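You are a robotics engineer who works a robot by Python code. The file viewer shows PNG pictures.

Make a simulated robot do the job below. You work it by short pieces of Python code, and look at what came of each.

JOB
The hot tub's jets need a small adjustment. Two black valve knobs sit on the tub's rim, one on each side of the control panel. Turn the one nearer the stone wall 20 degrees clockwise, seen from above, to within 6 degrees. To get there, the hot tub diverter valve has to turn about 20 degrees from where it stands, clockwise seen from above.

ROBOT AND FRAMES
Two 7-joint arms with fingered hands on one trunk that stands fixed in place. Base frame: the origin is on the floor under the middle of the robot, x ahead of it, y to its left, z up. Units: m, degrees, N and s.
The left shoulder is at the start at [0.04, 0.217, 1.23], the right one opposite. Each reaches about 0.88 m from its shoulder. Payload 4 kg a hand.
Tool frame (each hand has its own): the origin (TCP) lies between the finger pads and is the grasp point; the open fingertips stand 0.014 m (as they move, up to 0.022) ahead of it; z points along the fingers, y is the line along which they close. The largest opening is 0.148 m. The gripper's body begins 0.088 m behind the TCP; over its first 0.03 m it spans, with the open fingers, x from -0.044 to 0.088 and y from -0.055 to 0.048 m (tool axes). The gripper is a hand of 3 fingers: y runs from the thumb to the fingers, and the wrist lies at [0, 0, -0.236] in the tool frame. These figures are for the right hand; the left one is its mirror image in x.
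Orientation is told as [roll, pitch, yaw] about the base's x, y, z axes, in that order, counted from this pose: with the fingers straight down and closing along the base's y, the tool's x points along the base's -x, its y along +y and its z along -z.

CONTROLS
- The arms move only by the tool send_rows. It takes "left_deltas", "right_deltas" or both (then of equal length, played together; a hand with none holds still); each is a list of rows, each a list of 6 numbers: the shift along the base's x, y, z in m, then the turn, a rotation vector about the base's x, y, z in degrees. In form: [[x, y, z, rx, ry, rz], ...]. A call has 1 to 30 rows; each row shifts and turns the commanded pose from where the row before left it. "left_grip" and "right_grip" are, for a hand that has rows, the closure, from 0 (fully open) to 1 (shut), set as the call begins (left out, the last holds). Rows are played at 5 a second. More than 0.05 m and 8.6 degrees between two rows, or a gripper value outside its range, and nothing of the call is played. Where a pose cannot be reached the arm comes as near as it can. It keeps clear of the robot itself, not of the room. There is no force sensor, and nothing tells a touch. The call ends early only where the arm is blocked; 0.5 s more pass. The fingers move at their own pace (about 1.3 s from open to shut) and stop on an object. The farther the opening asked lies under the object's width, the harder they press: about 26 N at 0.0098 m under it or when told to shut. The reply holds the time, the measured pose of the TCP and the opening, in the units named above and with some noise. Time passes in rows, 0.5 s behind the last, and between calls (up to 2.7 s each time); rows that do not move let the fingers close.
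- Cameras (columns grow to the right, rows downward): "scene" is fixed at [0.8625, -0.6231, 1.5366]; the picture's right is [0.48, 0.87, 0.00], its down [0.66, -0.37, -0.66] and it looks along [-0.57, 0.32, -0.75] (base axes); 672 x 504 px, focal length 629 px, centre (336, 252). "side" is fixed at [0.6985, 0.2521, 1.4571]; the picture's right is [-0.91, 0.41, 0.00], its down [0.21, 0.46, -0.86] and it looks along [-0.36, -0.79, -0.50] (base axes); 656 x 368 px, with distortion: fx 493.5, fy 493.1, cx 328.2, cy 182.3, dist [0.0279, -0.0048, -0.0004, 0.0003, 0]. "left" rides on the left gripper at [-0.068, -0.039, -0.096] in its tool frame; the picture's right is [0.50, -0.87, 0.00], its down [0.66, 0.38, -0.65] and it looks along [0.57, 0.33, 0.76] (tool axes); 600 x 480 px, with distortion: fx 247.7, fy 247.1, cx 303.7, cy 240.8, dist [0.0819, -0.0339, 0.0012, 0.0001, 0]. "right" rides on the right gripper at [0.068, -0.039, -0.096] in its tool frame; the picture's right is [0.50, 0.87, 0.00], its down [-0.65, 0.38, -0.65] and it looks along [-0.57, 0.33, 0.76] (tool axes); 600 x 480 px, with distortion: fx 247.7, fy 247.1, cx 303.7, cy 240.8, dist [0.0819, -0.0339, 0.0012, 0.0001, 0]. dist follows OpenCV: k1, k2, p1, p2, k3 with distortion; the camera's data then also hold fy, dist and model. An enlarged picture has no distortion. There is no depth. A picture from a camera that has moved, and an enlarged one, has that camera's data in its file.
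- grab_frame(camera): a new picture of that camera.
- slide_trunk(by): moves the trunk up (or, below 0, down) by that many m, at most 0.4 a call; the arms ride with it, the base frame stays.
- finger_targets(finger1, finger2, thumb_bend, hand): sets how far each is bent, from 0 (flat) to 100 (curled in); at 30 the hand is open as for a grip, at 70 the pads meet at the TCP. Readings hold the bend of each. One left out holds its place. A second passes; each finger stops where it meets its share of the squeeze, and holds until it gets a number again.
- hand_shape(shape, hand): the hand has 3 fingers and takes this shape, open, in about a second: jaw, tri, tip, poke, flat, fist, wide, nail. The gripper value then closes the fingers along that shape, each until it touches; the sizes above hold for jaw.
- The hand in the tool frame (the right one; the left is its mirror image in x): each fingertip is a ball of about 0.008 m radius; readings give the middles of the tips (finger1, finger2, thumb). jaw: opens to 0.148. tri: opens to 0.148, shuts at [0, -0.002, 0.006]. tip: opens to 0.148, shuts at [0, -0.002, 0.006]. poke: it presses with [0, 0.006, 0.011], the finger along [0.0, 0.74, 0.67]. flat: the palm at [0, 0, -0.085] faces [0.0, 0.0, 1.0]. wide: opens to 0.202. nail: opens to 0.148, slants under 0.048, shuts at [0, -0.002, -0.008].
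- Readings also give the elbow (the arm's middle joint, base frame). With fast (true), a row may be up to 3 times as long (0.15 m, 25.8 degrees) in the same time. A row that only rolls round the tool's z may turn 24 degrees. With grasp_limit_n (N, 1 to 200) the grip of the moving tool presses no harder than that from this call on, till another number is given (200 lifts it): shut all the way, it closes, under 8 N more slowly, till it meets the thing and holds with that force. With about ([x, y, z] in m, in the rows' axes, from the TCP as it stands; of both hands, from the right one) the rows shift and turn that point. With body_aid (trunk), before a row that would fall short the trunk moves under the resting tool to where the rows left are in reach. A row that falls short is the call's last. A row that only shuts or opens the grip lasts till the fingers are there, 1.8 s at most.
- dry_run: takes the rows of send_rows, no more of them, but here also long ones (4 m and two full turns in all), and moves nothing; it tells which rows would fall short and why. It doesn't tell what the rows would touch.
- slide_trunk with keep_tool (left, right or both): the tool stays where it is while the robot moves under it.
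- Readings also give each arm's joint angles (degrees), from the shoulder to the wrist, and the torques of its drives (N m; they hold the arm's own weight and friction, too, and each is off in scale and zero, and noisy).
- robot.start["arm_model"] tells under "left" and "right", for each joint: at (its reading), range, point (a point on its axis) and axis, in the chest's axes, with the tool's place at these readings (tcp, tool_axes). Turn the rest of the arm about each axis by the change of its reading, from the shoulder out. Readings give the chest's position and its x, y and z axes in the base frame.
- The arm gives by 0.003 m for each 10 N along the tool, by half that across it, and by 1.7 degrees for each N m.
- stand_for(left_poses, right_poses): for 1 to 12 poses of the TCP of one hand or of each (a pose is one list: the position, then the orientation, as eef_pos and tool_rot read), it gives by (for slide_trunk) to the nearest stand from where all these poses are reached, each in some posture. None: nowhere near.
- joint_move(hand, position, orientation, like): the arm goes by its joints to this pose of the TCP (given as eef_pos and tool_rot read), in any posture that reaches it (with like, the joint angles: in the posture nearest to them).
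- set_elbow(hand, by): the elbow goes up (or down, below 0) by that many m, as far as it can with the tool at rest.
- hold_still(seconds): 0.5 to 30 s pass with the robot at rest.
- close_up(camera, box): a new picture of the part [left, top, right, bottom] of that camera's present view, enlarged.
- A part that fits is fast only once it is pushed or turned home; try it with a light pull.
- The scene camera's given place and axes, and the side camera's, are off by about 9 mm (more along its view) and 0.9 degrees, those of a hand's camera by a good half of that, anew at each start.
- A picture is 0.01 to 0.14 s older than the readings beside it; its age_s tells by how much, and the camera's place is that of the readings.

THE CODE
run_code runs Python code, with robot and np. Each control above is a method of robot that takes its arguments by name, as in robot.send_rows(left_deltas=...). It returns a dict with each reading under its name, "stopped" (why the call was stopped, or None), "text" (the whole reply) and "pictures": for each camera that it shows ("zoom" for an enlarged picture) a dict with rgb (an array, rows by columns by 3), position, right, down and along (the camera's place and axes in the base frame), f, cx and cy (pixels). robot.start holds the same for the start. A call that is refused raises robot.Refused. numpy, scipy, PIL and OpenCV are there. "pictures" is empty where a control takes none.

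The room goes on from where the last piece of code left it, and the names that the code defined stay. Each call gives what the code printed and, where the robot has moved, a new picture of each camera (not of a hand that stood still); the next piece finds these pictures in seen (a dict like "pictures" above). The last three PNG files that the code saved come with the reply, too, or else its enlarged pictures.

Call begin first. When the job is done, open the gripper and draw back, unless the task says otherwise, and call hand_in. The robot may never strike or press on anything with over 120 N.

Request:
begin()

```text
The code runs in /workdir/runs/start0.
time_s: 0.0
left_eef_pos: [0.4516, -0.0294, 1.1105]
left_tool_rot: [0.1, 0.0, 0.0]
left_finger_gap: 0.1478
left_shape: jaw
left_bend: [30.0, 30.0, 30.0]
left_fingertips: [[-0.0715, 0.0416, 0.0064], [0.0713, 0.0414, 0.0057], [-0.0001, -0.0814, 0.0055]]
left_joint angles: [101.7, 9.1, -83.6, 93.5, 142.9, -120.1, -143.3]
left_joint torques: [19.98, -0.29, 7.48, -1.68, 0.0, 0.2, -0.1]
left_elbow: [0.394, 0.2467, 1.3084]
right_eef_pos: [0.1639, -0.5891, 1.1093]
right_tool_rot: [0.1, 0.1, -0.1]
right_finger_gap: 0.1478
right_shape: jaw
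right_bend: [30.0, 30.0, 30.0]
right_fingertips: [[0.0711, 0.0415, 0.0066], [-0.07, 0.0413, 0.0058], [0.001, -0.0819, 0.0062]]
right_joint angles: [100.4, 24.3, 71.4, 114.4, 32.9, 122.8, -93.9]
right_joint torques: [10.74, -2.06, -5.84, -1.74, -0.01, 0.02, 0.03]
right_elbow: [0.3544, -0.3938, 1.2971]
trunk travel left (down, up): [-0.4, 0.106]
chest position: [0.0056, -0.002, 1.2286]
chest axes: [[1.0, -0.0004, -0.0042], [0.0004, 1.0, 0.0019], [0.0042, -0.0019, 1.0]]
at 0 s; pictures: scene, right, left, side
```

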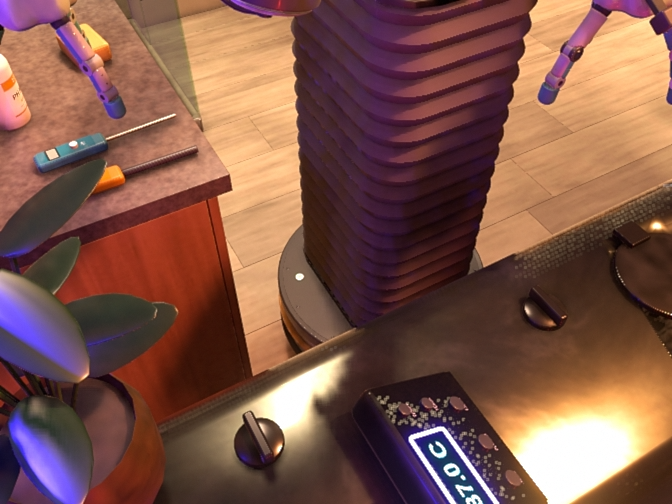

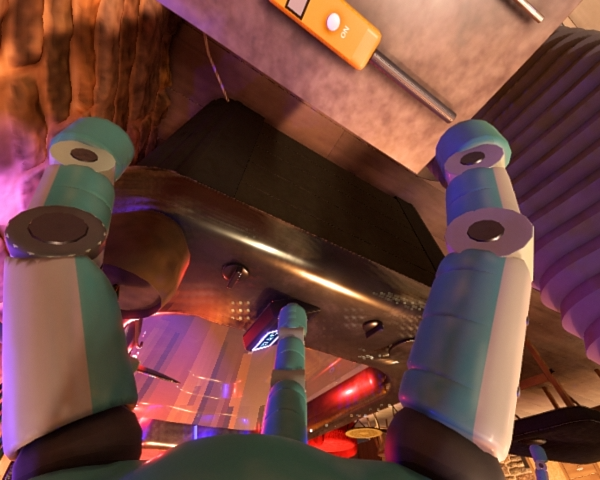

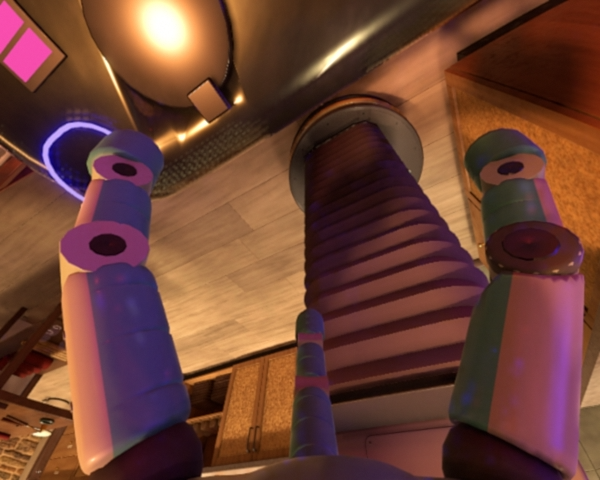

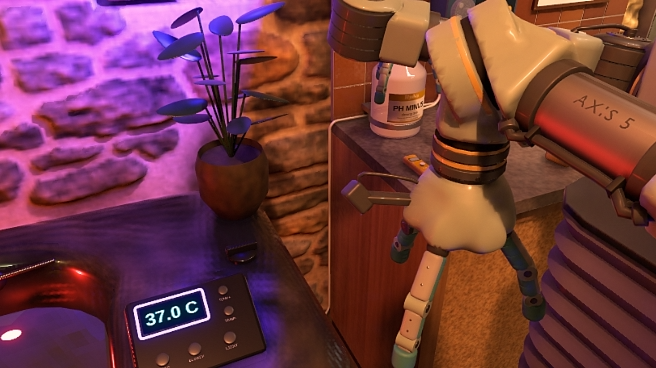

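```python
import numpy as np, cv2
from PIL import Image
st=robot.start
print(st.keys())
for k,p in st['pictures'].items():
    print(k,{a:b for a,b in p.items() if a!='rgb'})
print(st['arm_model'])
def ray(p,u,v):
    fy=p.get('fy',p['f'])
    if p.get('dist') is not None:
        K=np.array([[p['f'],0,p['cx']],[0,fy,p['cy']],[0,0,1]])
        x,y=cv2.undistortPoints(np.array([[[u,v]]],float),K,np.array(p['dist'],float))[0,0]
    else:
        x=(u-p['cx'])/p['f'];y=(v-p['cy'])/fy
    d=x*np.array(p['right'])+y*np.array(p['down'])+np.array(p['along'])
    return np.array(p['position'],float),d/np.linalg.norm(d)
def tri(rs):
    A=np.zeros((3,3));b=np.zeros(3)
    for o,d in rs:
        M=np.eye(3)-np.outer(d,d);A+=M;b+=M@o
    x=np.linalg.solve(A,b)
    return x,[np.linalg.norm(np.cross(x-o,d)) for o,d in rs]
def proj(p,X):
    X=np.atleast_2d(X)-np.array(p['position'])
    c=np.stack([X@np.array(p['right']),X@np.array(p['down']),X@np.array(p['along'])],1)
    K=np.array([[p['f'],0,p['cx']],[0,p.get('fy',p['f']),p['cy']],[0,0,1]])
    d=np.array(p['dist'],float) if p.get('dist') is not None else np.zeros(5)
    return cv2.projectPoints(c,np.zeros(3),np.zeros(3),K,d)[0][:,0]
def onz(p,u,v,z):
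    o,d=ray(p,u,v);return o+d*(z-o[2])/d[2]
P=st['pictures']
print(tri([ray(P['scene'],259,440),ray(P['side'],241,254),ray(P['right'],235,273)]))
z1=robot.close_up(camera='scene',box=[204,395,316,479])['pictures']['zoom']
z2=robot.close_up(camera='side',box=[190,225,300,287])['pictures']['zoom']
z3=robot.close_up(camera='right',box=[185,235,285,315])['pictures']['zoom']
```

```text
dict_keys(['stopped', 'text', 'time_s', 'left_eef_pos', 'left_tool_rot', 'left_finger_gap', 'left_shape', 'left_bend', 'left_fingertips', 'left_joint angles', 'left_joint torques', 'left_elbow', 'right_eef_pos', 'right_tool_rot', 'right_finger_gap', 'right_shape', 'right_bend', 'right_fingertips', 'right_joint angles', 'right_joint torques', 'right_elbow', 'trunk travel left (down, up)', 'chest position', 'chest axes', 'pictures', 'arm_model'])
scene {'position': array([ 0.8625, -0.6231,  1.5366]), 'right': array([0.4846, 0.8747, 0.    ]), 'down': array([ 0.6599, -0.3656, -0.6564]), 'along': array([-0.5742,  0.3181, -0.7544]), 'f': 628.8, 'cx': 336.0, 'cy': 252.0, 'age_s': 0.05}
right {'position': array([ 0.0962, -0.628 ,  1.2059]), 'right': array([-4.993e-01,  8.664e-01,  8.000e-04]), 'down': array([0.6555, 0.3773, 0.6542]), 'along': array([ 0.5665,  0.3271, -0.7563]), 'f': 247.7, 'cx': 303.7, 'cy': 240.8, 'fy': 247.1, 'dist': array([ 0.0819, -0.0339,  0.0012,  0.0001,  0.    ]), 'model': 'radial', 'age_s': 0.033}
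left {'position': array([ 0.5207, -0.0682,  1.2069]), 'right': array([-4.989e-01, -8.666e-01, -8.000e-04]), 'down': array([-0.6556,  0.3769,  0.6543]), 'along': array([-0.5668,  0.327 , -0.7563]), 'f': 247.7, 'cx': 303.7, 'cy': 240.8, 'fy': 247.1, 'dist': array([ 0.0819, -0.0339,  0.0012,  0.0001,  0.    ]), 'model': 'radial', 'age_s': 0.053}
side {'position': array([0.6985, 0.2521, 1.4571]), 'right': array([-0.9115,  0.4112,  0.    ]), 'down': array([ 0.2064,  0.4576, -0.8649]), 'along': array([-0.3556, -0.7884, -0.502 ]), 'f': 493.5, 'cx': 328.2, 'cy': 182.3, 'fy': 493.1, 'dist': array([ 0.0279, -0.0048, -0.0004,  0.0003,  0.    ]), 'model': 'radial', 'age_s': 0.031}
{'left': {'at': [101.74, 9.12, -83.64, 93.47, 142.92, -120.12, -143.26], 'range': [[-66.0, 170.0], [-23.0, 147.0], [-147.0, 147.0], [2.0, 144.0], [-164.0, 164.0], [-164.0, 164.0], [-172.0, 172.0]], 'point': [[0.0348, 0.1487, 0.0007], [0.0348, 0.2189, 0.0006], [0.1407, 0.2363, 0.023], [0.3915, 0.2474, 0.0796], [0.4272, 0.1625, 0.0976], [0.4409, -0.0243, 0.1222], [0.4413, -0.0245, 0.0672]], 'axis': [[0.0, -1.0, 0.0019], [-0.2076, 0.0018, 0.9782], [-0.9659, -0.1589, -0.2047], [0.2235, -0.1112, -0.9683], [-0.0725, 0.9888, -0.1302], [-0.6982, 0.5195, 0.4926], [-0.0082, 0.0036, 1.0]], 'slides': [False, False, False, False, False, False, False], 'tcp': [0.4428, -0.0251, -0.1135], 'tool_axes': [[-1.0, -0.0004, -0.0082], [-0.0004, 1.0, -0.0036], [0.0082, -0.0036, -1.0]]}, 'right': {'at': [100.41, 24.27, 71.36, 114.37, 32.91, 122.83, -93.86], 'range': [[-66.0, 170.0], [-23.0, 147.0], [-147.0, 147.0], [2.0, 144.0], [-164.0, 164.0], [-164.0, 164.0], [-172.0, 172.0]], 'point': [[0.0348, -0.1441, 0.0012], [0.0348, -0.2142, 0.0014], [0.133, -0.2593, 0.0199], [0.3488, -0.3902, 0.0705], [0.2992, -0.467, 0.0917], [0.1533, -0.5835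, 0.1204], [0.1537, -0.5837, 0.0654]], 'axis': [[0.0, -1.0, 0.0019], [0.1848, -0.0019, -0.9828], [0.8959, -0.4108, 0.1692], [0.046, -0.2931, -0.955], [-0.7722, -0.6169, 0.1522], [-0.0547, -0.8653, -0.4983], [0.0074, -0.0026, -1.0]], 'slides': [False, False, False, False, False, False, False], 'tcp': [0.1551, -0.5842, -0.1152], 'tool_axes': [[-1.0, 0.0, -0.0074], [0.0, 1.0, -0.0026], [0.0074, -0.0026, -1.0]]}}
(array([ 0.53596988, -0.54826475,  0.82767242]), [np.float64(0.00151081255453984), np.float64(0.0038123724808138684), np.float64(0.0038889323193856623)])
at 0 s; pictures: 002_zoom.png, 003_zoom.png, 004_zoom.png
```

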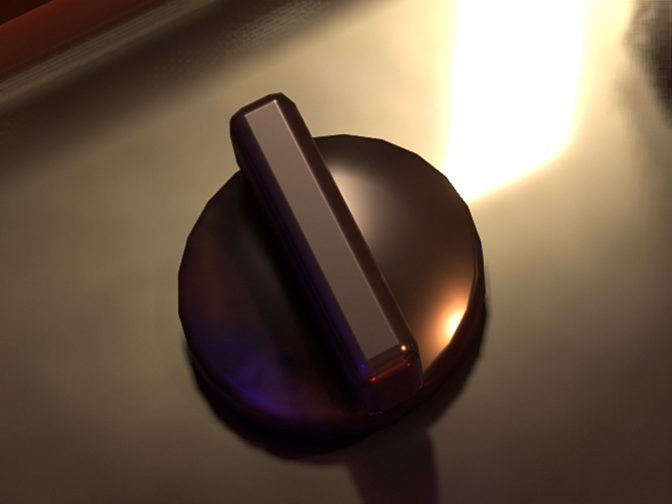

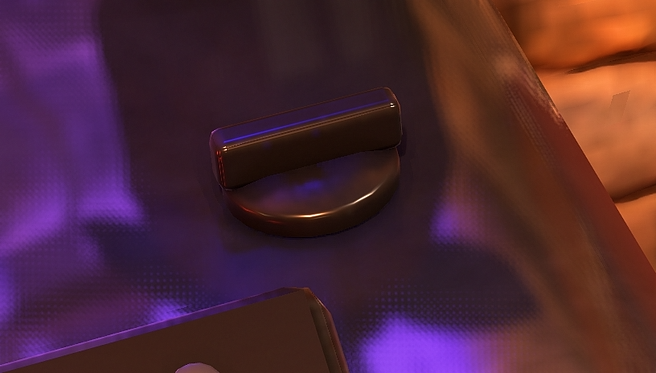

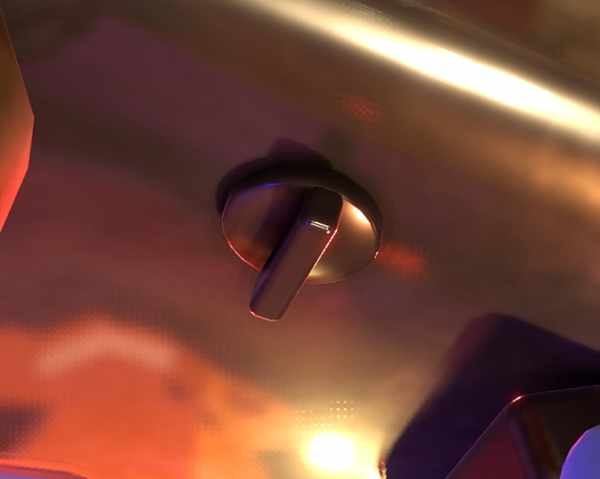

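```python
A,e=tri([ray(z1,260,106),ray(z2,389,95),ray(z3,320,229)]);print(A,e)
B,e=tri([ray(z1,384,352),ray(z2,219,135),ray(z3,265,316)]);print(B,e)
print(np.degrees(np.arctan2(*(B-A)[[1,0]])),np.linalg.norm(B-A))
for z in (0.84,0.845,0.85):
    c=[onz(z1,*q,z) for q in [(245,113),(276,99),(401,344),(367,361)]]
    a=(c[0]+c[1])/2;b=(c[2]+c[3])/2
    print(z,(a+b)/2,np.degrees(np.arctan2(*(b-a)[[1,0]])),np.linalg.norm(b-a),np.linalg.norm(c[0]-c[1]))
print('other',onz(P['scene'],545,305,0.83))
print('panel',[onz(P['scene'],*q,0.85) for q in [(368,392),(450,373)]])
print('pot',tri([ray(P['scene'],60,440),ray(P['side'],231,152)]))
robot.close_up(camera='scene',box=[0,150,336,504])
robot.close_up(camera='side',box=[120,0,400,300])
```

```text
[ 0.50596726 -0.54728348  0.85060158] [np.float64(0.003539534905333376), np.float64(0.0050889312152008325), np.float64(0.0027682325676144474)]
[ 0.56374508 -0.54792188  0.85076838] [np.float64(0.0035400044645150855), np.float64(0.004366252909221747), np.float64(0.0019470757742466242)]
-0.6330507850964568 0.05778158418991876
0.84 [ 0.53377899 -0.54644398  0.84      ] 0.020384084056256854 0.05848384755156609 0.0066602835319985645
0.845 [ 0.53613846 -0.54699419  0.845     ] 0.020384084056162613 0.05806406684849715 0.0066124778793142085
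0.85 [ 0.53849793 -0.54754441  0.85      ] 0.0203840840562877 0.05764428614542822 0.006564672226629626
other [ 0.55052427 -0.11869938  0.83      ]
panel [array([ 0.55553606, -0.40869442,  0.85      ]), array([ 0.58234503, -0.30632724,  0.85      ])]
pot (array([ 0.49746742, -0.73041796,  0.96144634]), [np.float64(0.007096458204770552), np.float64(0.007096458204770651)])
at 0 s; pictures: 005_zoom.png, 006_zoom.png
```

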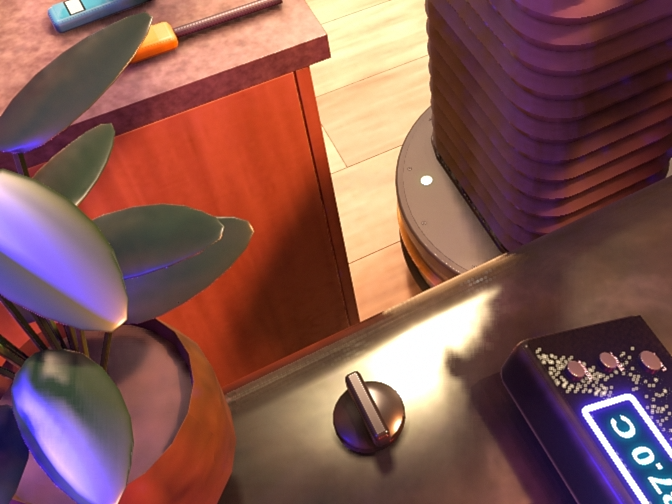

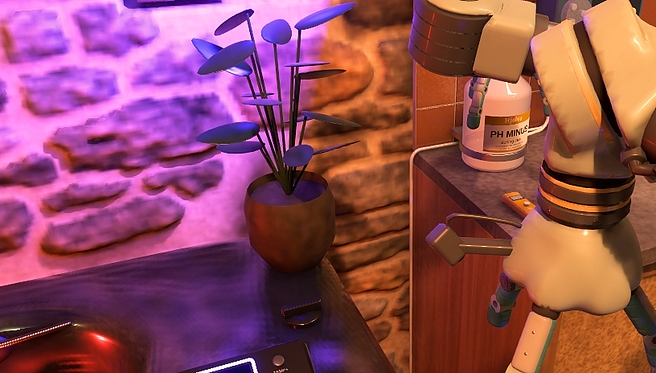

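```python
zp=robot.close_up(camera='side',box=[140,0,310,170])['pictures']['zoom']
print(zp['rgb'].shape)
im=cv2.resize(zp['rgb'],None,fx=2.5,fy=2.5,interpolation=cv2.INTER_CUBIC)
tips=[(178,311),(158,311),(80,238),(105,162),(87,372),(60,504)]
cols=[(255,0,0),(0,255,0),(0,255,255),(255,255,0),(255,255,255),(255,128,0)]
for t,c in zip(tips,cols):
    pts=np.array([onz(P['scene'],*t,z) for z in np.arange(0.95,1.36,0.05)])
    uv=proj(zp,pts)*2.5
    for q,X in zip(uv,pts):
        cv2.circle(im,tuple(int(a) for a in q),3,c,-1);cv2.putText(im,'%.2f'%X[2],(int(q[0])+4,int(q[1])),0,0.4,c,1)
    print(t,np.round(pts[[1,3,5,7]],3).tolist())
Image.fromarray(im).save('leaves.png')
```

```text
(373, 656, 3)
(178, 311) [[0.446, -0.581, 1.0], [0.523, -0.589, 1.1], [0.601, -0.597, 1.2], [0.679, -0.605, 1.3]]
(158, 311) [[0.435, -0.599, 1.0], [0.515, -0.604, 1.1], [0.595, -0.608, 1.2], [0.674, -0.613, 1.3]]
(80, 238) [[0.292, -0.645, 1.0], [0.399, -0.641, 1.1], [0.505, -0.637, 1.2], [0.611, -0.633, 1.3]]
(105, 162) [[0.175, -0.583, 1.0], [0.303, -0.591, 1.1], [0.431, -0.598, 1.2], [0.559, -0.606, 1.3]]
(87, 372) [[0.472, -0.683, 1.0], [0.545, -0.672, 1.1], [0.618, -0.661, 1.2], [0.69, -0.649, 1.3]]
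(60, 504) [[0.587, -0.735, 1.0], [0.638, -0.714, 1.1], [0.69, -0.693, 1.2], [0.741, -0.672, 1.3]]
at 0 s; pictures: leaves.png
```

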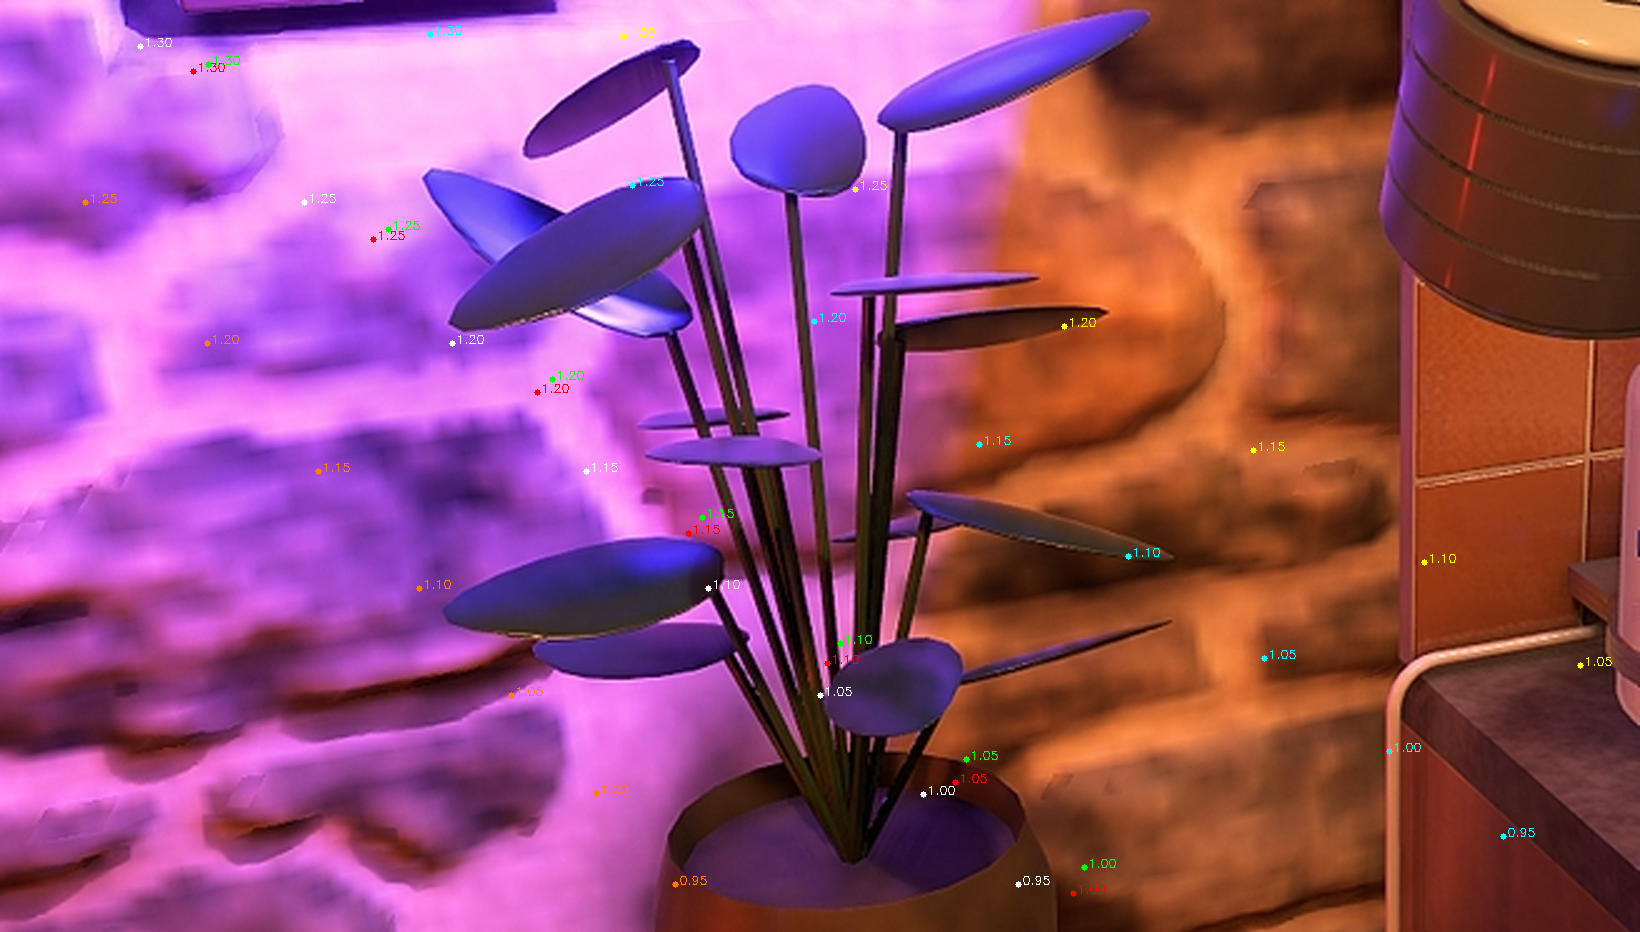

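```python
from scipy.spatial.transform import Rotation as Rot
R0=np.diag([-1.,1,-1])
def Rof(rpy): return Rot.from_euler('xyz',rpy,degrees=True)
cmd={'p':np.array(st['right_eef_pos']),'R':Rof([0,0,0])}
def show(r):
    for k in ['stopped','time_s','right_eef_pos','right_tool_rot','right_finger_gap','right_bend','right_fingertips','right_joint angles','right_joint torques','right_elbow','chest position']:
        print(k,r.get(k))
def rows_to(p,R,step=0.03,ang=5,frm=None):
    frm=frm or cmd
    dp=np.array(p)-frm['p'];rv=(R*frm['R'].inv()).as_rotvec(degrees=True)
    n=int(max(1,np.ceil(np.linalg.norm(dp)/step),np.ceil(np.linalg.norm(rv)/ang)))
    return [list(map(float,np.r_[dp/n,rv/n]))]*n
def go(p,R,step=0.03,ang=5,**kw):
    global last
    rows=rows_to(p,R,step,ang)
    last=robot.send_rows(right_deltas=rows,**kw)
    cmd['p']=np.array(p,float);cmd['R']=R
    if last['stopped']: print('STOPPED',last['text'])
    return last
print('counter corner',tri([ray(P['scene'],230,178),ray(P['right'],418,173)]))
rows=rows_to([0.33,-0.45,1.10],Rof([0,0,0]))+rows_to([0.47,-0.45,1.0],Rof([-8,0,0]),frm={'p':np.array([0.33,-0.45,1.10]),'R':Rof([0,0,0])})
print(robot.dry_run(right_deltas=rows)['text'])
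show(go([0.33,-0.45,1.10],Rof([0,0,0])))
```

```text
counter corner (array([ 0.15319719, -0.41548599,  0.88278067]), [np.float64(0.0013163727647792353), np.float64(0.0013163727647793034)])
every row is in reach
right fingertips at the last pose, as now bent (base frame): [[0.398, -0.408, 0.989], [0.54, -0.408, 0.989], [0.469, -0.53, 1.006]]
stopped None
time_s 3.3
right_eef_pos [0.3298, -0.4486, 1.1]
right_tool_rot [0.1, 0.1, -0.1]
right_finger_gap 0.1478
right_bend [30.0, 30.0, 30.0]
right_fingertips [[0.0711, 0.0415, 0.0066], [-0.07, 0.0413, 0.0058], [0.001, -0.0819, 0.0062]]
right_joint angles [92.2, -8.0, 70.0, 119.9, 27.0, 135.4, -74.7]
right_joint torques [15.26, 0.31, -5.63, -1.22, -0.1, -0.04, 0.01]
right_elbow [0.4065, -0.1953, 1.2549]
chest position [0.0063, 0.0001, 1.2279]
at 3 s; pictures: scene, right, side
```

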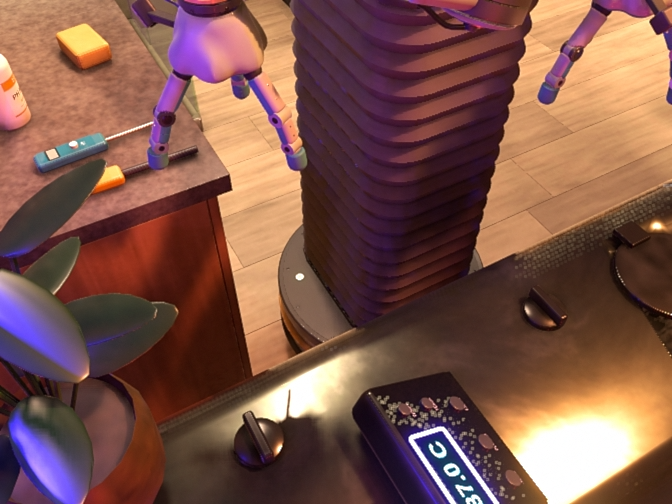

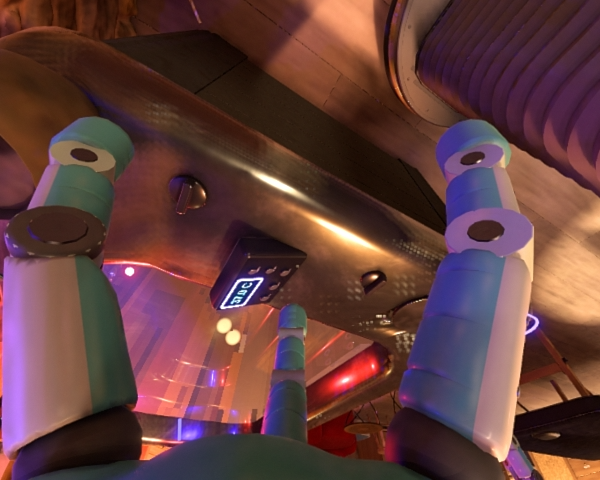

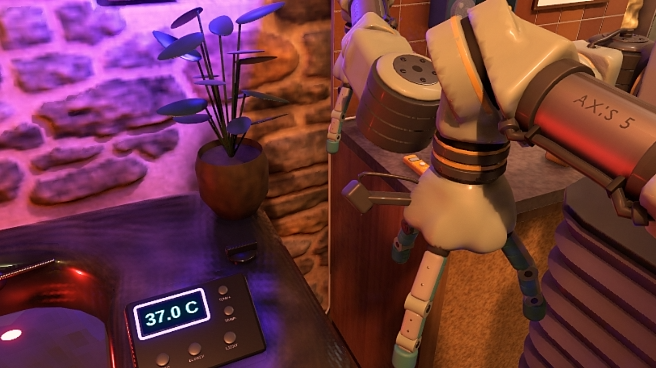

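```python
z4=robot.close_up(camera='right',box=[150,163,225,223])['pictures']['zoom']
show(go([0.49,-0.46,0.97],Rof([-8,0,0]),right_grip=0.55))
```

```text
stopped None
time_s 5.4
right_eef_pos [0.4877, -0.4574, 0.9731]
right_tool_rot [-7.9, 0.1, -0.2]
right_finger_gap 0.066
right_bend [53.0, 53.0, 52.0]
right_fingertips [[0.0349, 0.0203, 0.0059], [-0.0353, 0.0198, 0.007], [0.0003, -0.041, 0.0063]]
right_joint angles [65.1, -7.3, 56.9, 93.0, 57.4, 143.4, -38.9]
right_joint torques [16.85, 1.44, -5.45, 2.38, 0.0, -0.01, 0.08]
right_elbow [0.3774, -0.1943, 1.0894]
chest position [0.0061, -0.0006, 1.2288]
at 5 s; pictures: scene, right, side, 011_zoom.png
```

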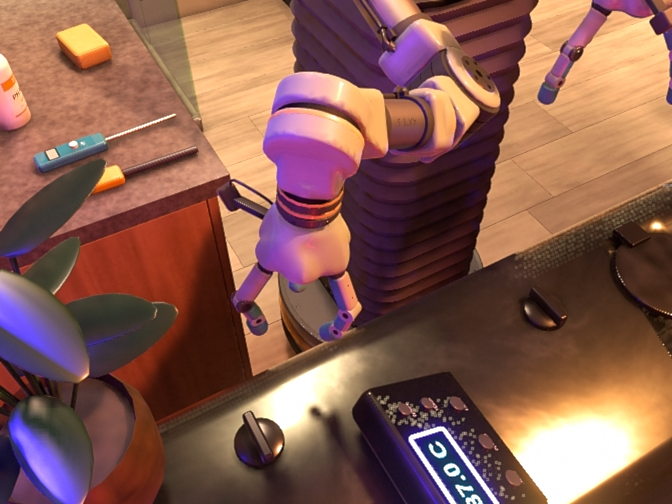

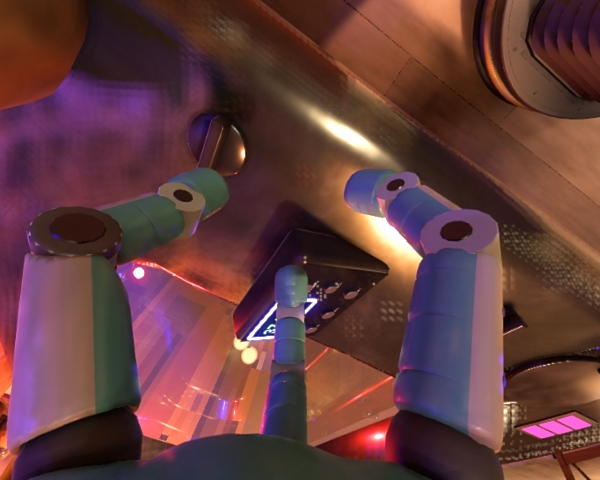

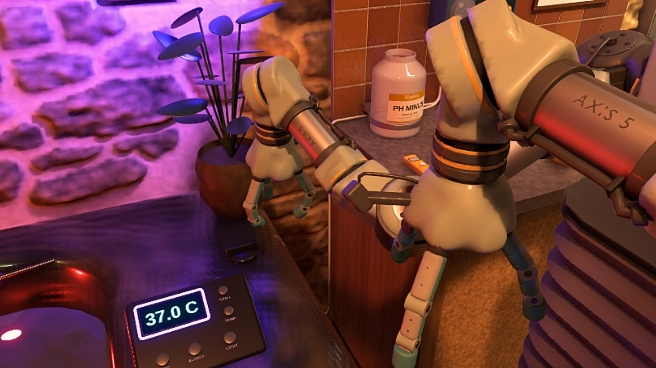

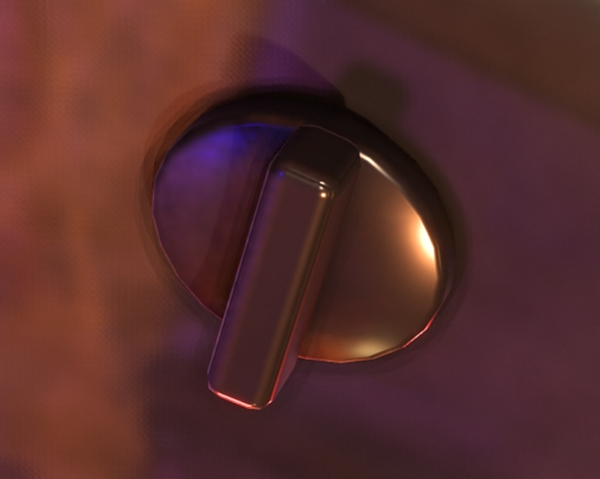

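```python
r=go([0.50,-0.51,0.92],Rof([-6,0,0]),step=0.02)
show(robot.hold_still(seconds=1))
f=robot.grab_frame(camera='right')['pictures']['right']
c=proj(f,[0.535,-0.547,0.84])[0];print(c)
z5=robot.close_up(camera='right',box=[int(c[0]-75),int(c[1]-60),int(c[0]+75),int(c[1]+60)])['pictures']['zoom']
print({a:b for a,b in z5.items() if a!='rgb'})
```

```text
stopped None
time_s 7.8
right_eef_pos [0.4985, -0.5074, 0.9205]
right_tool_rot [-6.0, 0.1, -0.1]
right_finger_gap 0.0661
right_bend [52.0, 52.0, 52.0]
right_fingertips [[0.0349, 0.0203, 0.0059], [-0.0353, 0.0198, 0.007], [0.0003, -0.041, 0.0063]]
right_joint angles [60.7, 1.4, 57.9, 81.3, 72.8, 137.3, -29.0]
right_joint torques [17.29, 2.61, -4.7, 2.94, -0.09, -0.06, 0.05]
right_elbow [0.3666, -0.2526, 1.0666]
chest position [0.0064, -0.0016, 1.2296]
[247.61399333 183.40873483]
{'position': array([ 0.4302, -0.5367,  1.02  ]), 'right': array([-0.4994,  0.8614, -0.0922]), 'down': array([0.6551, 0.4452, 0.6103]), 'along': array([ 0.5668,  0.2444, -0.7868]), 'f': 1000.9, 'cx': 523.8, 'cy': 469.9, 'age_s': 0.03}
at 8 s; pictures: scene, right, side, 017_zoom.png
```

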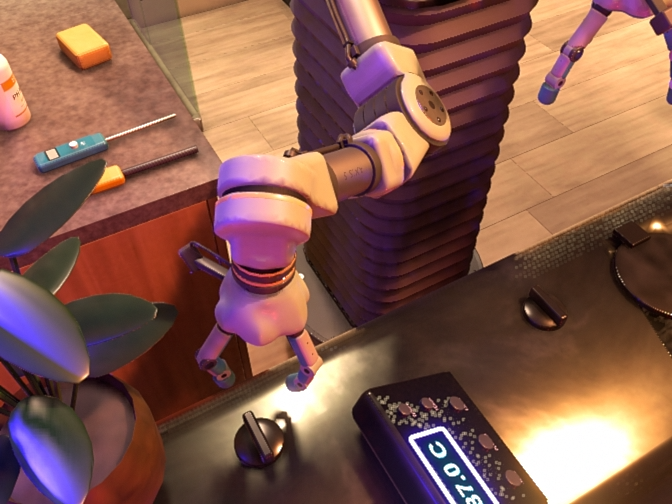

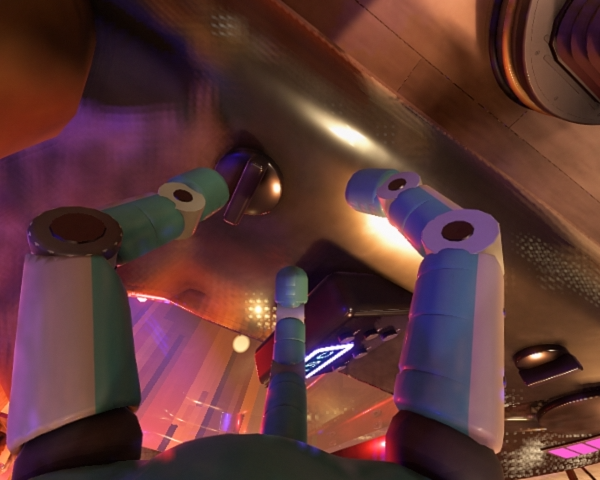

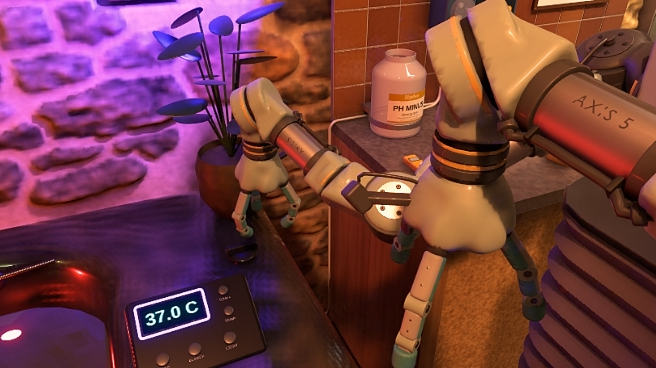

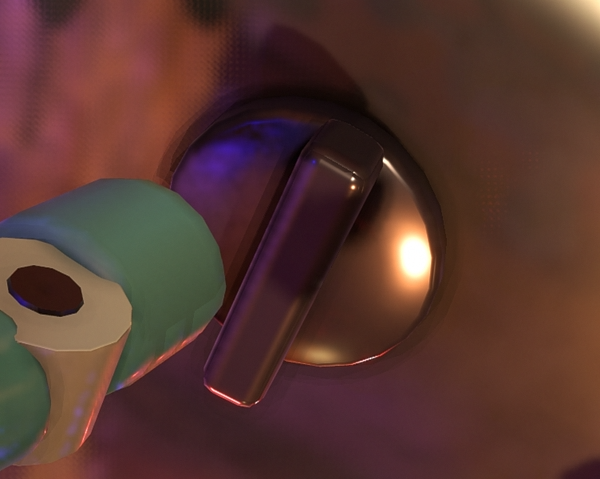

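```python
for rs in ([ray(z4,300,186),ray(z5,332,176),ray(z3,320,229)],[ray(z4,238,395),ray(z5,231,392),ray(z3,265,316)],
           [ray(z4,300,186),ray(z5,332,176),ray(z3,320,229),ray(z1,260,106),ray(z2,389,95)],[ray(z4,238,395),ray(z5,231,392),ray(z3,265,316),ray(z1,384,352),ray(z2,219,135)]):
    x,e=tri(rs);print(np.round(x,4),np.round(e,4))
def tips(r):
    R=Rof(r['right_tool_rot']).as_matrix()@R0
    return np.array(r['right_eef_pos'])+np.array(r['right_fingertips'])@R.T
r=robot.hold_still(seconds=0.5);T=tips(r);print(T)
def overlay(p,T,name,s=2):
    im=cv2.resize(p['rgb'],None,fx=s,fy=s,interpolation=cv2.INTER_CUBIC)
    for X in T:
        q=proj(p,X)[0]*s;rad=0.008*p['f']/((X-p['position'])@p['along'])*s
        cv2.circle(im,(int(q[0]),int(q[1])),int(rad),(255,255,0),1)
    Image.fromarray(im).save(name)
overlay(robot.close_up(camera='right',box=[150,110,450,350])['pictures']['zoom'],T,'o1.png')
overlay(robot.close_up(camera='scene',box=[170,330,350,475])['pictures']['zoom'],T,'o2.png',1)
overlay(robot.close_up(camera='side',box=[190,180,340,275])['pictures']['zoom'],T,'o3.png',2)
```

```text
[ 0.5169 -0.5465  0.8442] [0.0006 0.0005 0.0002]
[ 0.5745 -0.5466  0.8437] [0.001  0.0007 0.0011]
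[ 0.5084 -0.5462  0.8527] [0.0017 0.0043 0.0022 0.0028 0.0072]
[ 0.5649 -0.5465  0.8522] [0.0017 0.0025 0.0025 0.0032 0.0053]
[[ 0.46372032 -0.48766702  0.91257132]
 [ 0.53391722 -0.48840178  0.91140709]
 [ 0.49822423 -0.54873333  0.91852071]]
at 8 s; pictures: scene, side, o1.png, o2.png, o3.png
```

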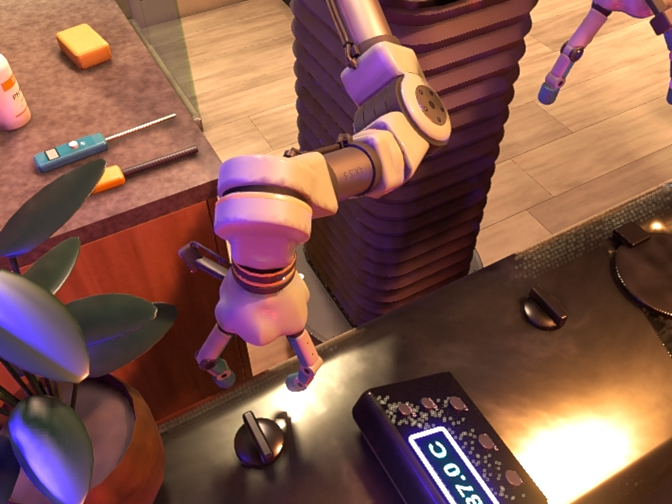

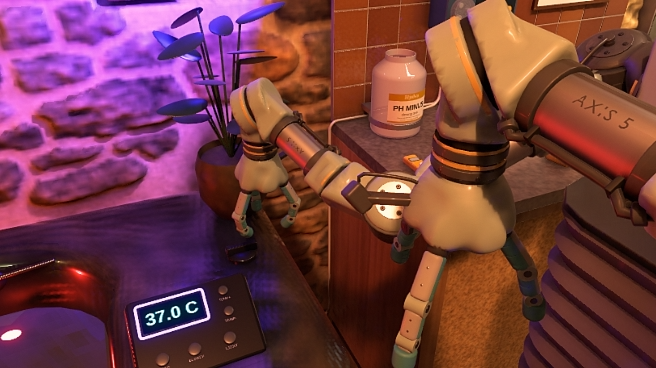

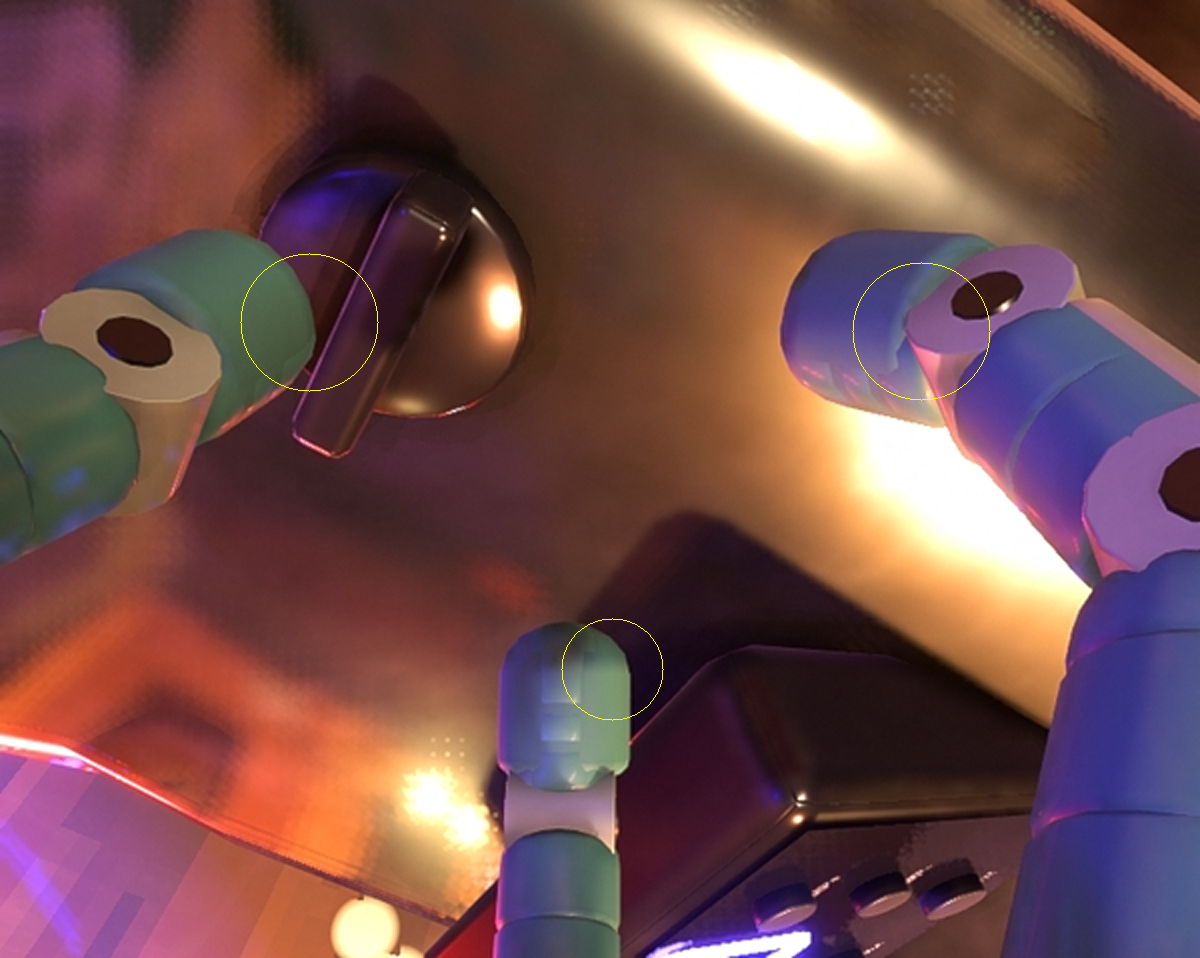

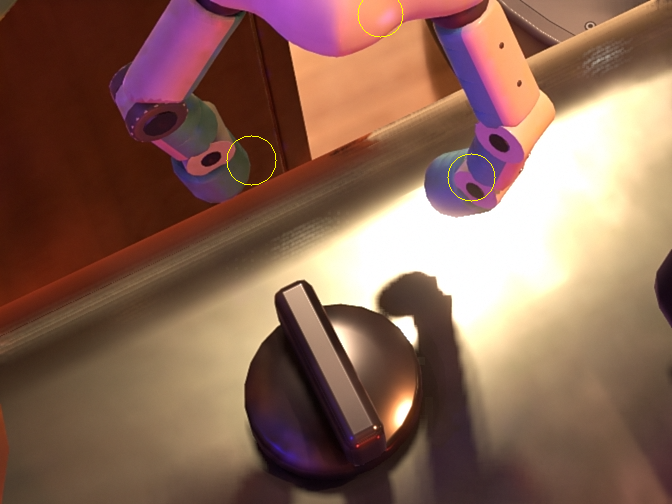

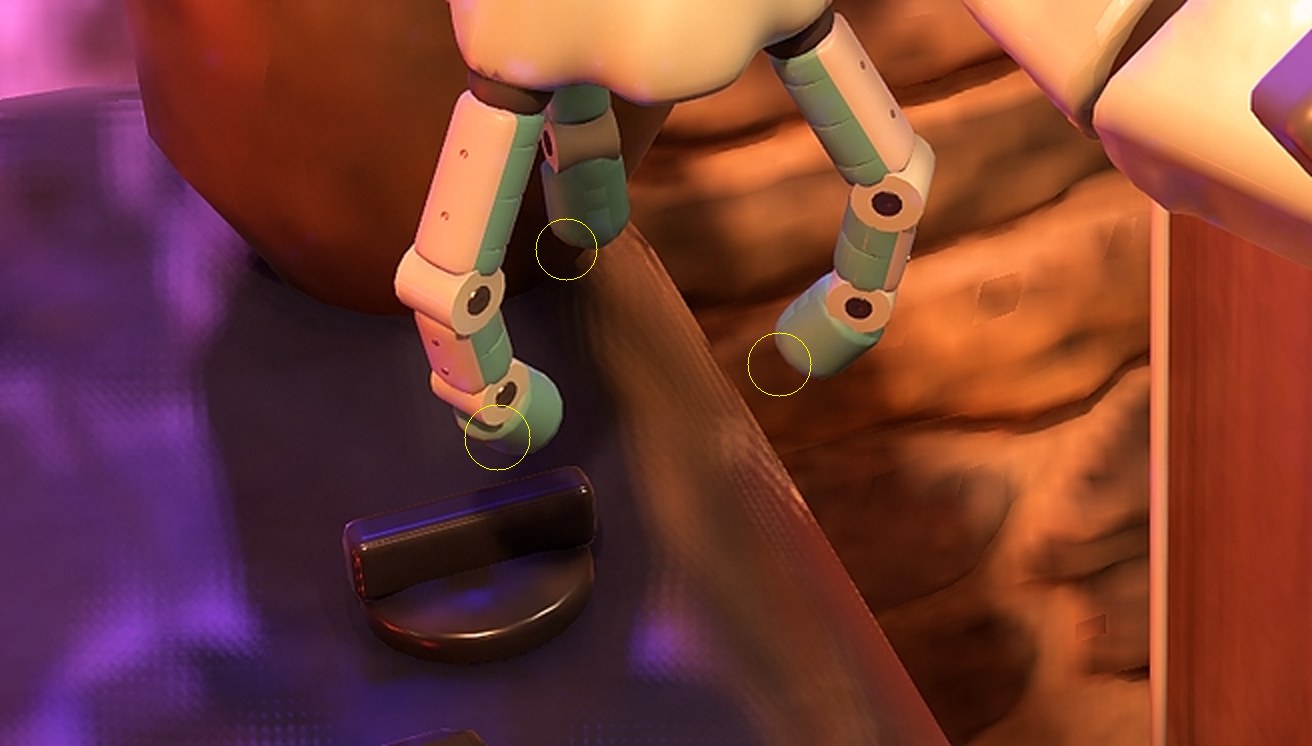

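```python
from scipy.optimize import least_squares
zo1=robot.close_up(camera='right',box=[150,110,450,350])['pictures']['zoom']
zo2=robot.close_up(camera='scene',box=[170,330,350,475])['pictures']['zoom']
zo3=robot.close_up(camera='side',box=[190,180,340,275])['pictures']['zoom']
def corr(p,e):
    M=np.stack([p['right'],p['down'],p['along']],1)
    q=dict(p);q['position']=p['position']+M@e[:3]
    M2=M@Rot.from_rotvec(e[3:]).as_matrix()
    q['right'],q['down'],q['along']=M2.T
    return q
obsT=[(0,zo1,2,(243/2,318/2)),(0,zo1,0,(852/2,325/2)),(0,zo1,1,(565/2,677/2)),
      (1,zo2,2,(224,177)),(1,zo2,1,(451,190)),
      (2,zo3,2,(590/2,215/2)),(2,zo3,0,(810/2,342/2)),(2,zo3,1,(528/2,413/2))]
obsB=[(0,z4,0,(300,186)),(0,z5,0,(332,176)),(0,z3,0,(320,229)),(1,z1,0,(260,106)),(2,z2,0,(389,95)),
      (0,z4,1,(238,395)),(0,z5,1,(231,392)),(0,z3,1,(265,316)),(1,z1,1,(384,352)),(2,z2,1,(219,135))]
def res(x):
    E=x[:18].reshape(3,6);Bp=x[18:].reshape(2,3);out=[]
    for c,p,i,uv in obsT:
        q=corr(p,E[c]);d=(T[i]-q['position'])@q['along'];out+=list((proj(q,T[i])[0]-uv)*d/q['f']/0.0015)
    for c,p,i,uv in obsB:
        q=corr(p,E[c]);d=(Bp[i]-q['position'])@q['along'];out+=list((proj(q,Bp[i])[0]-uv)*d/q['f']/0.001)
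    for c,s in enumerate([0.55,1,1]):
        out+=list(E[c,:3]/(0.006*s))+list(E[c,3:]/np.radians(0.6*s))
    return np.array(out)
s=least_squares(res,np.r_[np.zeros(18),A,B],x_scale=0.01)
E=s.x[:18].reshape(3,6);Bp=s.x[18:].reshape(2,3)
print(np.round(E[:,:3],4),np.round(np.degrees(E[:,3:]),2));print(Bp,Bp.mean(0),np.degrees(np.arctan2(*(Bp[1]-Bp[0])[[1,0]])))
print(np.round(s.fun,1))
print(np.sqrt(np.diag(np.linalg.inv(s.jac.T@s.jac)))[18:])
```

```text
[[ 0.0072 -0.0001 -0.0012]
 [ 0.0028 -0.0025  0.0008]
 [-0.0033  0.0012  0.0025]] [[-0.15  0.13 -0.24]
 [ 0.07  0.39  0.03]
 [-0.29 -0.24 -0.35]]
[[ 0.51012868 -0.53910663  0.84978718]
 [ 0.56726088 -0.53913647  0.84942305]] [ 0.53869478 -0.53912155  0.84960512] -0.029925297973993282
[ 0.5  0.2  0.2  0.5 -0.1 -1.2  0.7 -1.  -0.7 -0.3  0.5  1.1 -0.7 -0.6
 -0.7 -0.6 -0.1 -0.3  0.8 -0.4  0.1  0.4  0.1  0.5 -0.3 -0.5 -1.   0.1
 -0.3  0.4  0.7  0.1 -0.   0.2  0.7  0.5  2.2 -0.  -0.4 -0.5  0.4 -0.7
  0.5 -0.4  0.1  0.1  0.6  0.  -0.5  0.2  0.4 -0.5 -0.4 -0.6]
[0.00087248 0.00091482 0.00129946 0.00091002 0.00095225 0.00134259]
at 8 s; pictures: 024_zoom.png, 025_zoom.png, 026_zoom.png
```

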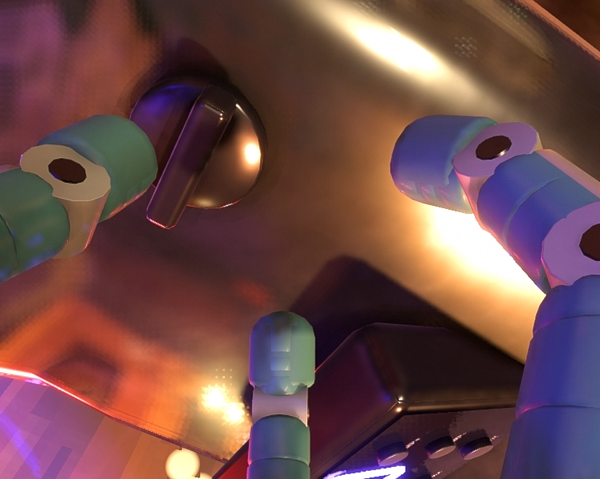

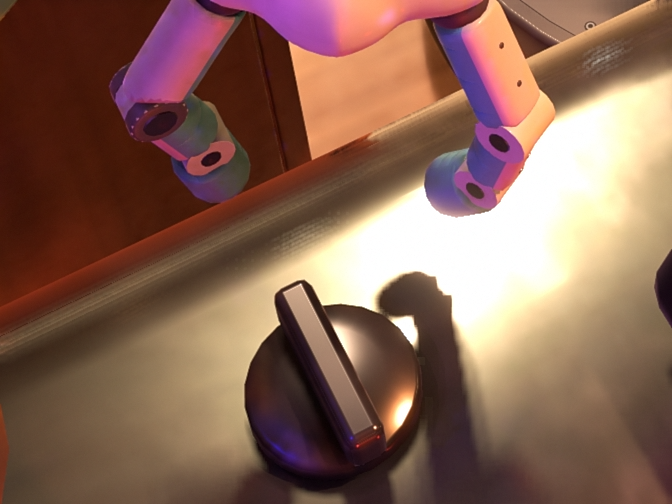

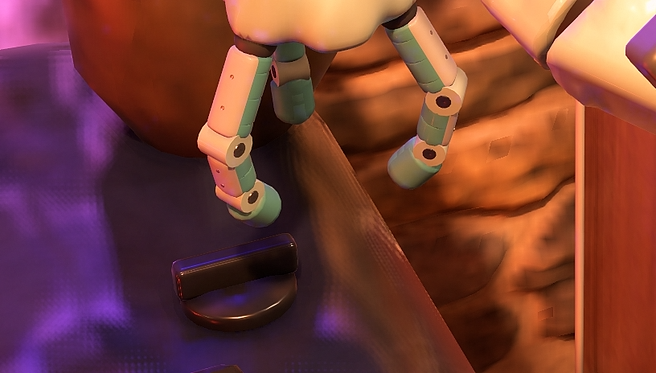

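```python
K=Bp.mean(0)
off=np.array([0.0015,-0.0022,-0.0005])  # commanded minus measured
go(np.array([K[0],-0.5355,0.88])+off,Rof([-6,0,0]),step=0.015)
r=robot.hold_still(seconds=0.7);show(r);print(tips(r))
za=robot.close_up(camera='right',box=[150,110,450,350])['pictures']['zoom']
zb=robot.close_up(camera='scene',box=[100,200,400,504])['pictures']['zoom']
zc=robot.close_up(camera='side',box=[170,190,320,285])['pictures']['zoom']
```

```text
stopped None
time_s 10.6
right_eef_pos [0.5402, -0.5355, 0.88]
right_tool_rot [-6.0, 0.1, -0.1]
right_finger_gap 0.0661
right_bend [52.0, 52.0, 52.0]
right_fingertips [[0.0349, 0.0203, 0.0059], [-0.0353, 0.0198, 0.007], [0.0003, -0.041, 0.0063]]
right_joint angles [59.0, 9.9, 52.2, 61.5, 91.1, 126.4, -8.5]
right_joint torques [17.19, 3.55, -3.75, 4.21, -0.14, -0.06, 0.02]
right_elbow [0.354, -0.3036, 1.0661]
chest position [0.0065, -0.0018, 1.2296]
[[ 0.50532032 -0.51586702  0.87207132]
 [ 0.57551722 -0.51660178  0.87090709]
 [ 0.53982423 -0.57693333  0.87802071]]
at 11 s; pictures: scene, right, side, 029_zoom.png, 030_zoom.png, 031_zoom.png
```

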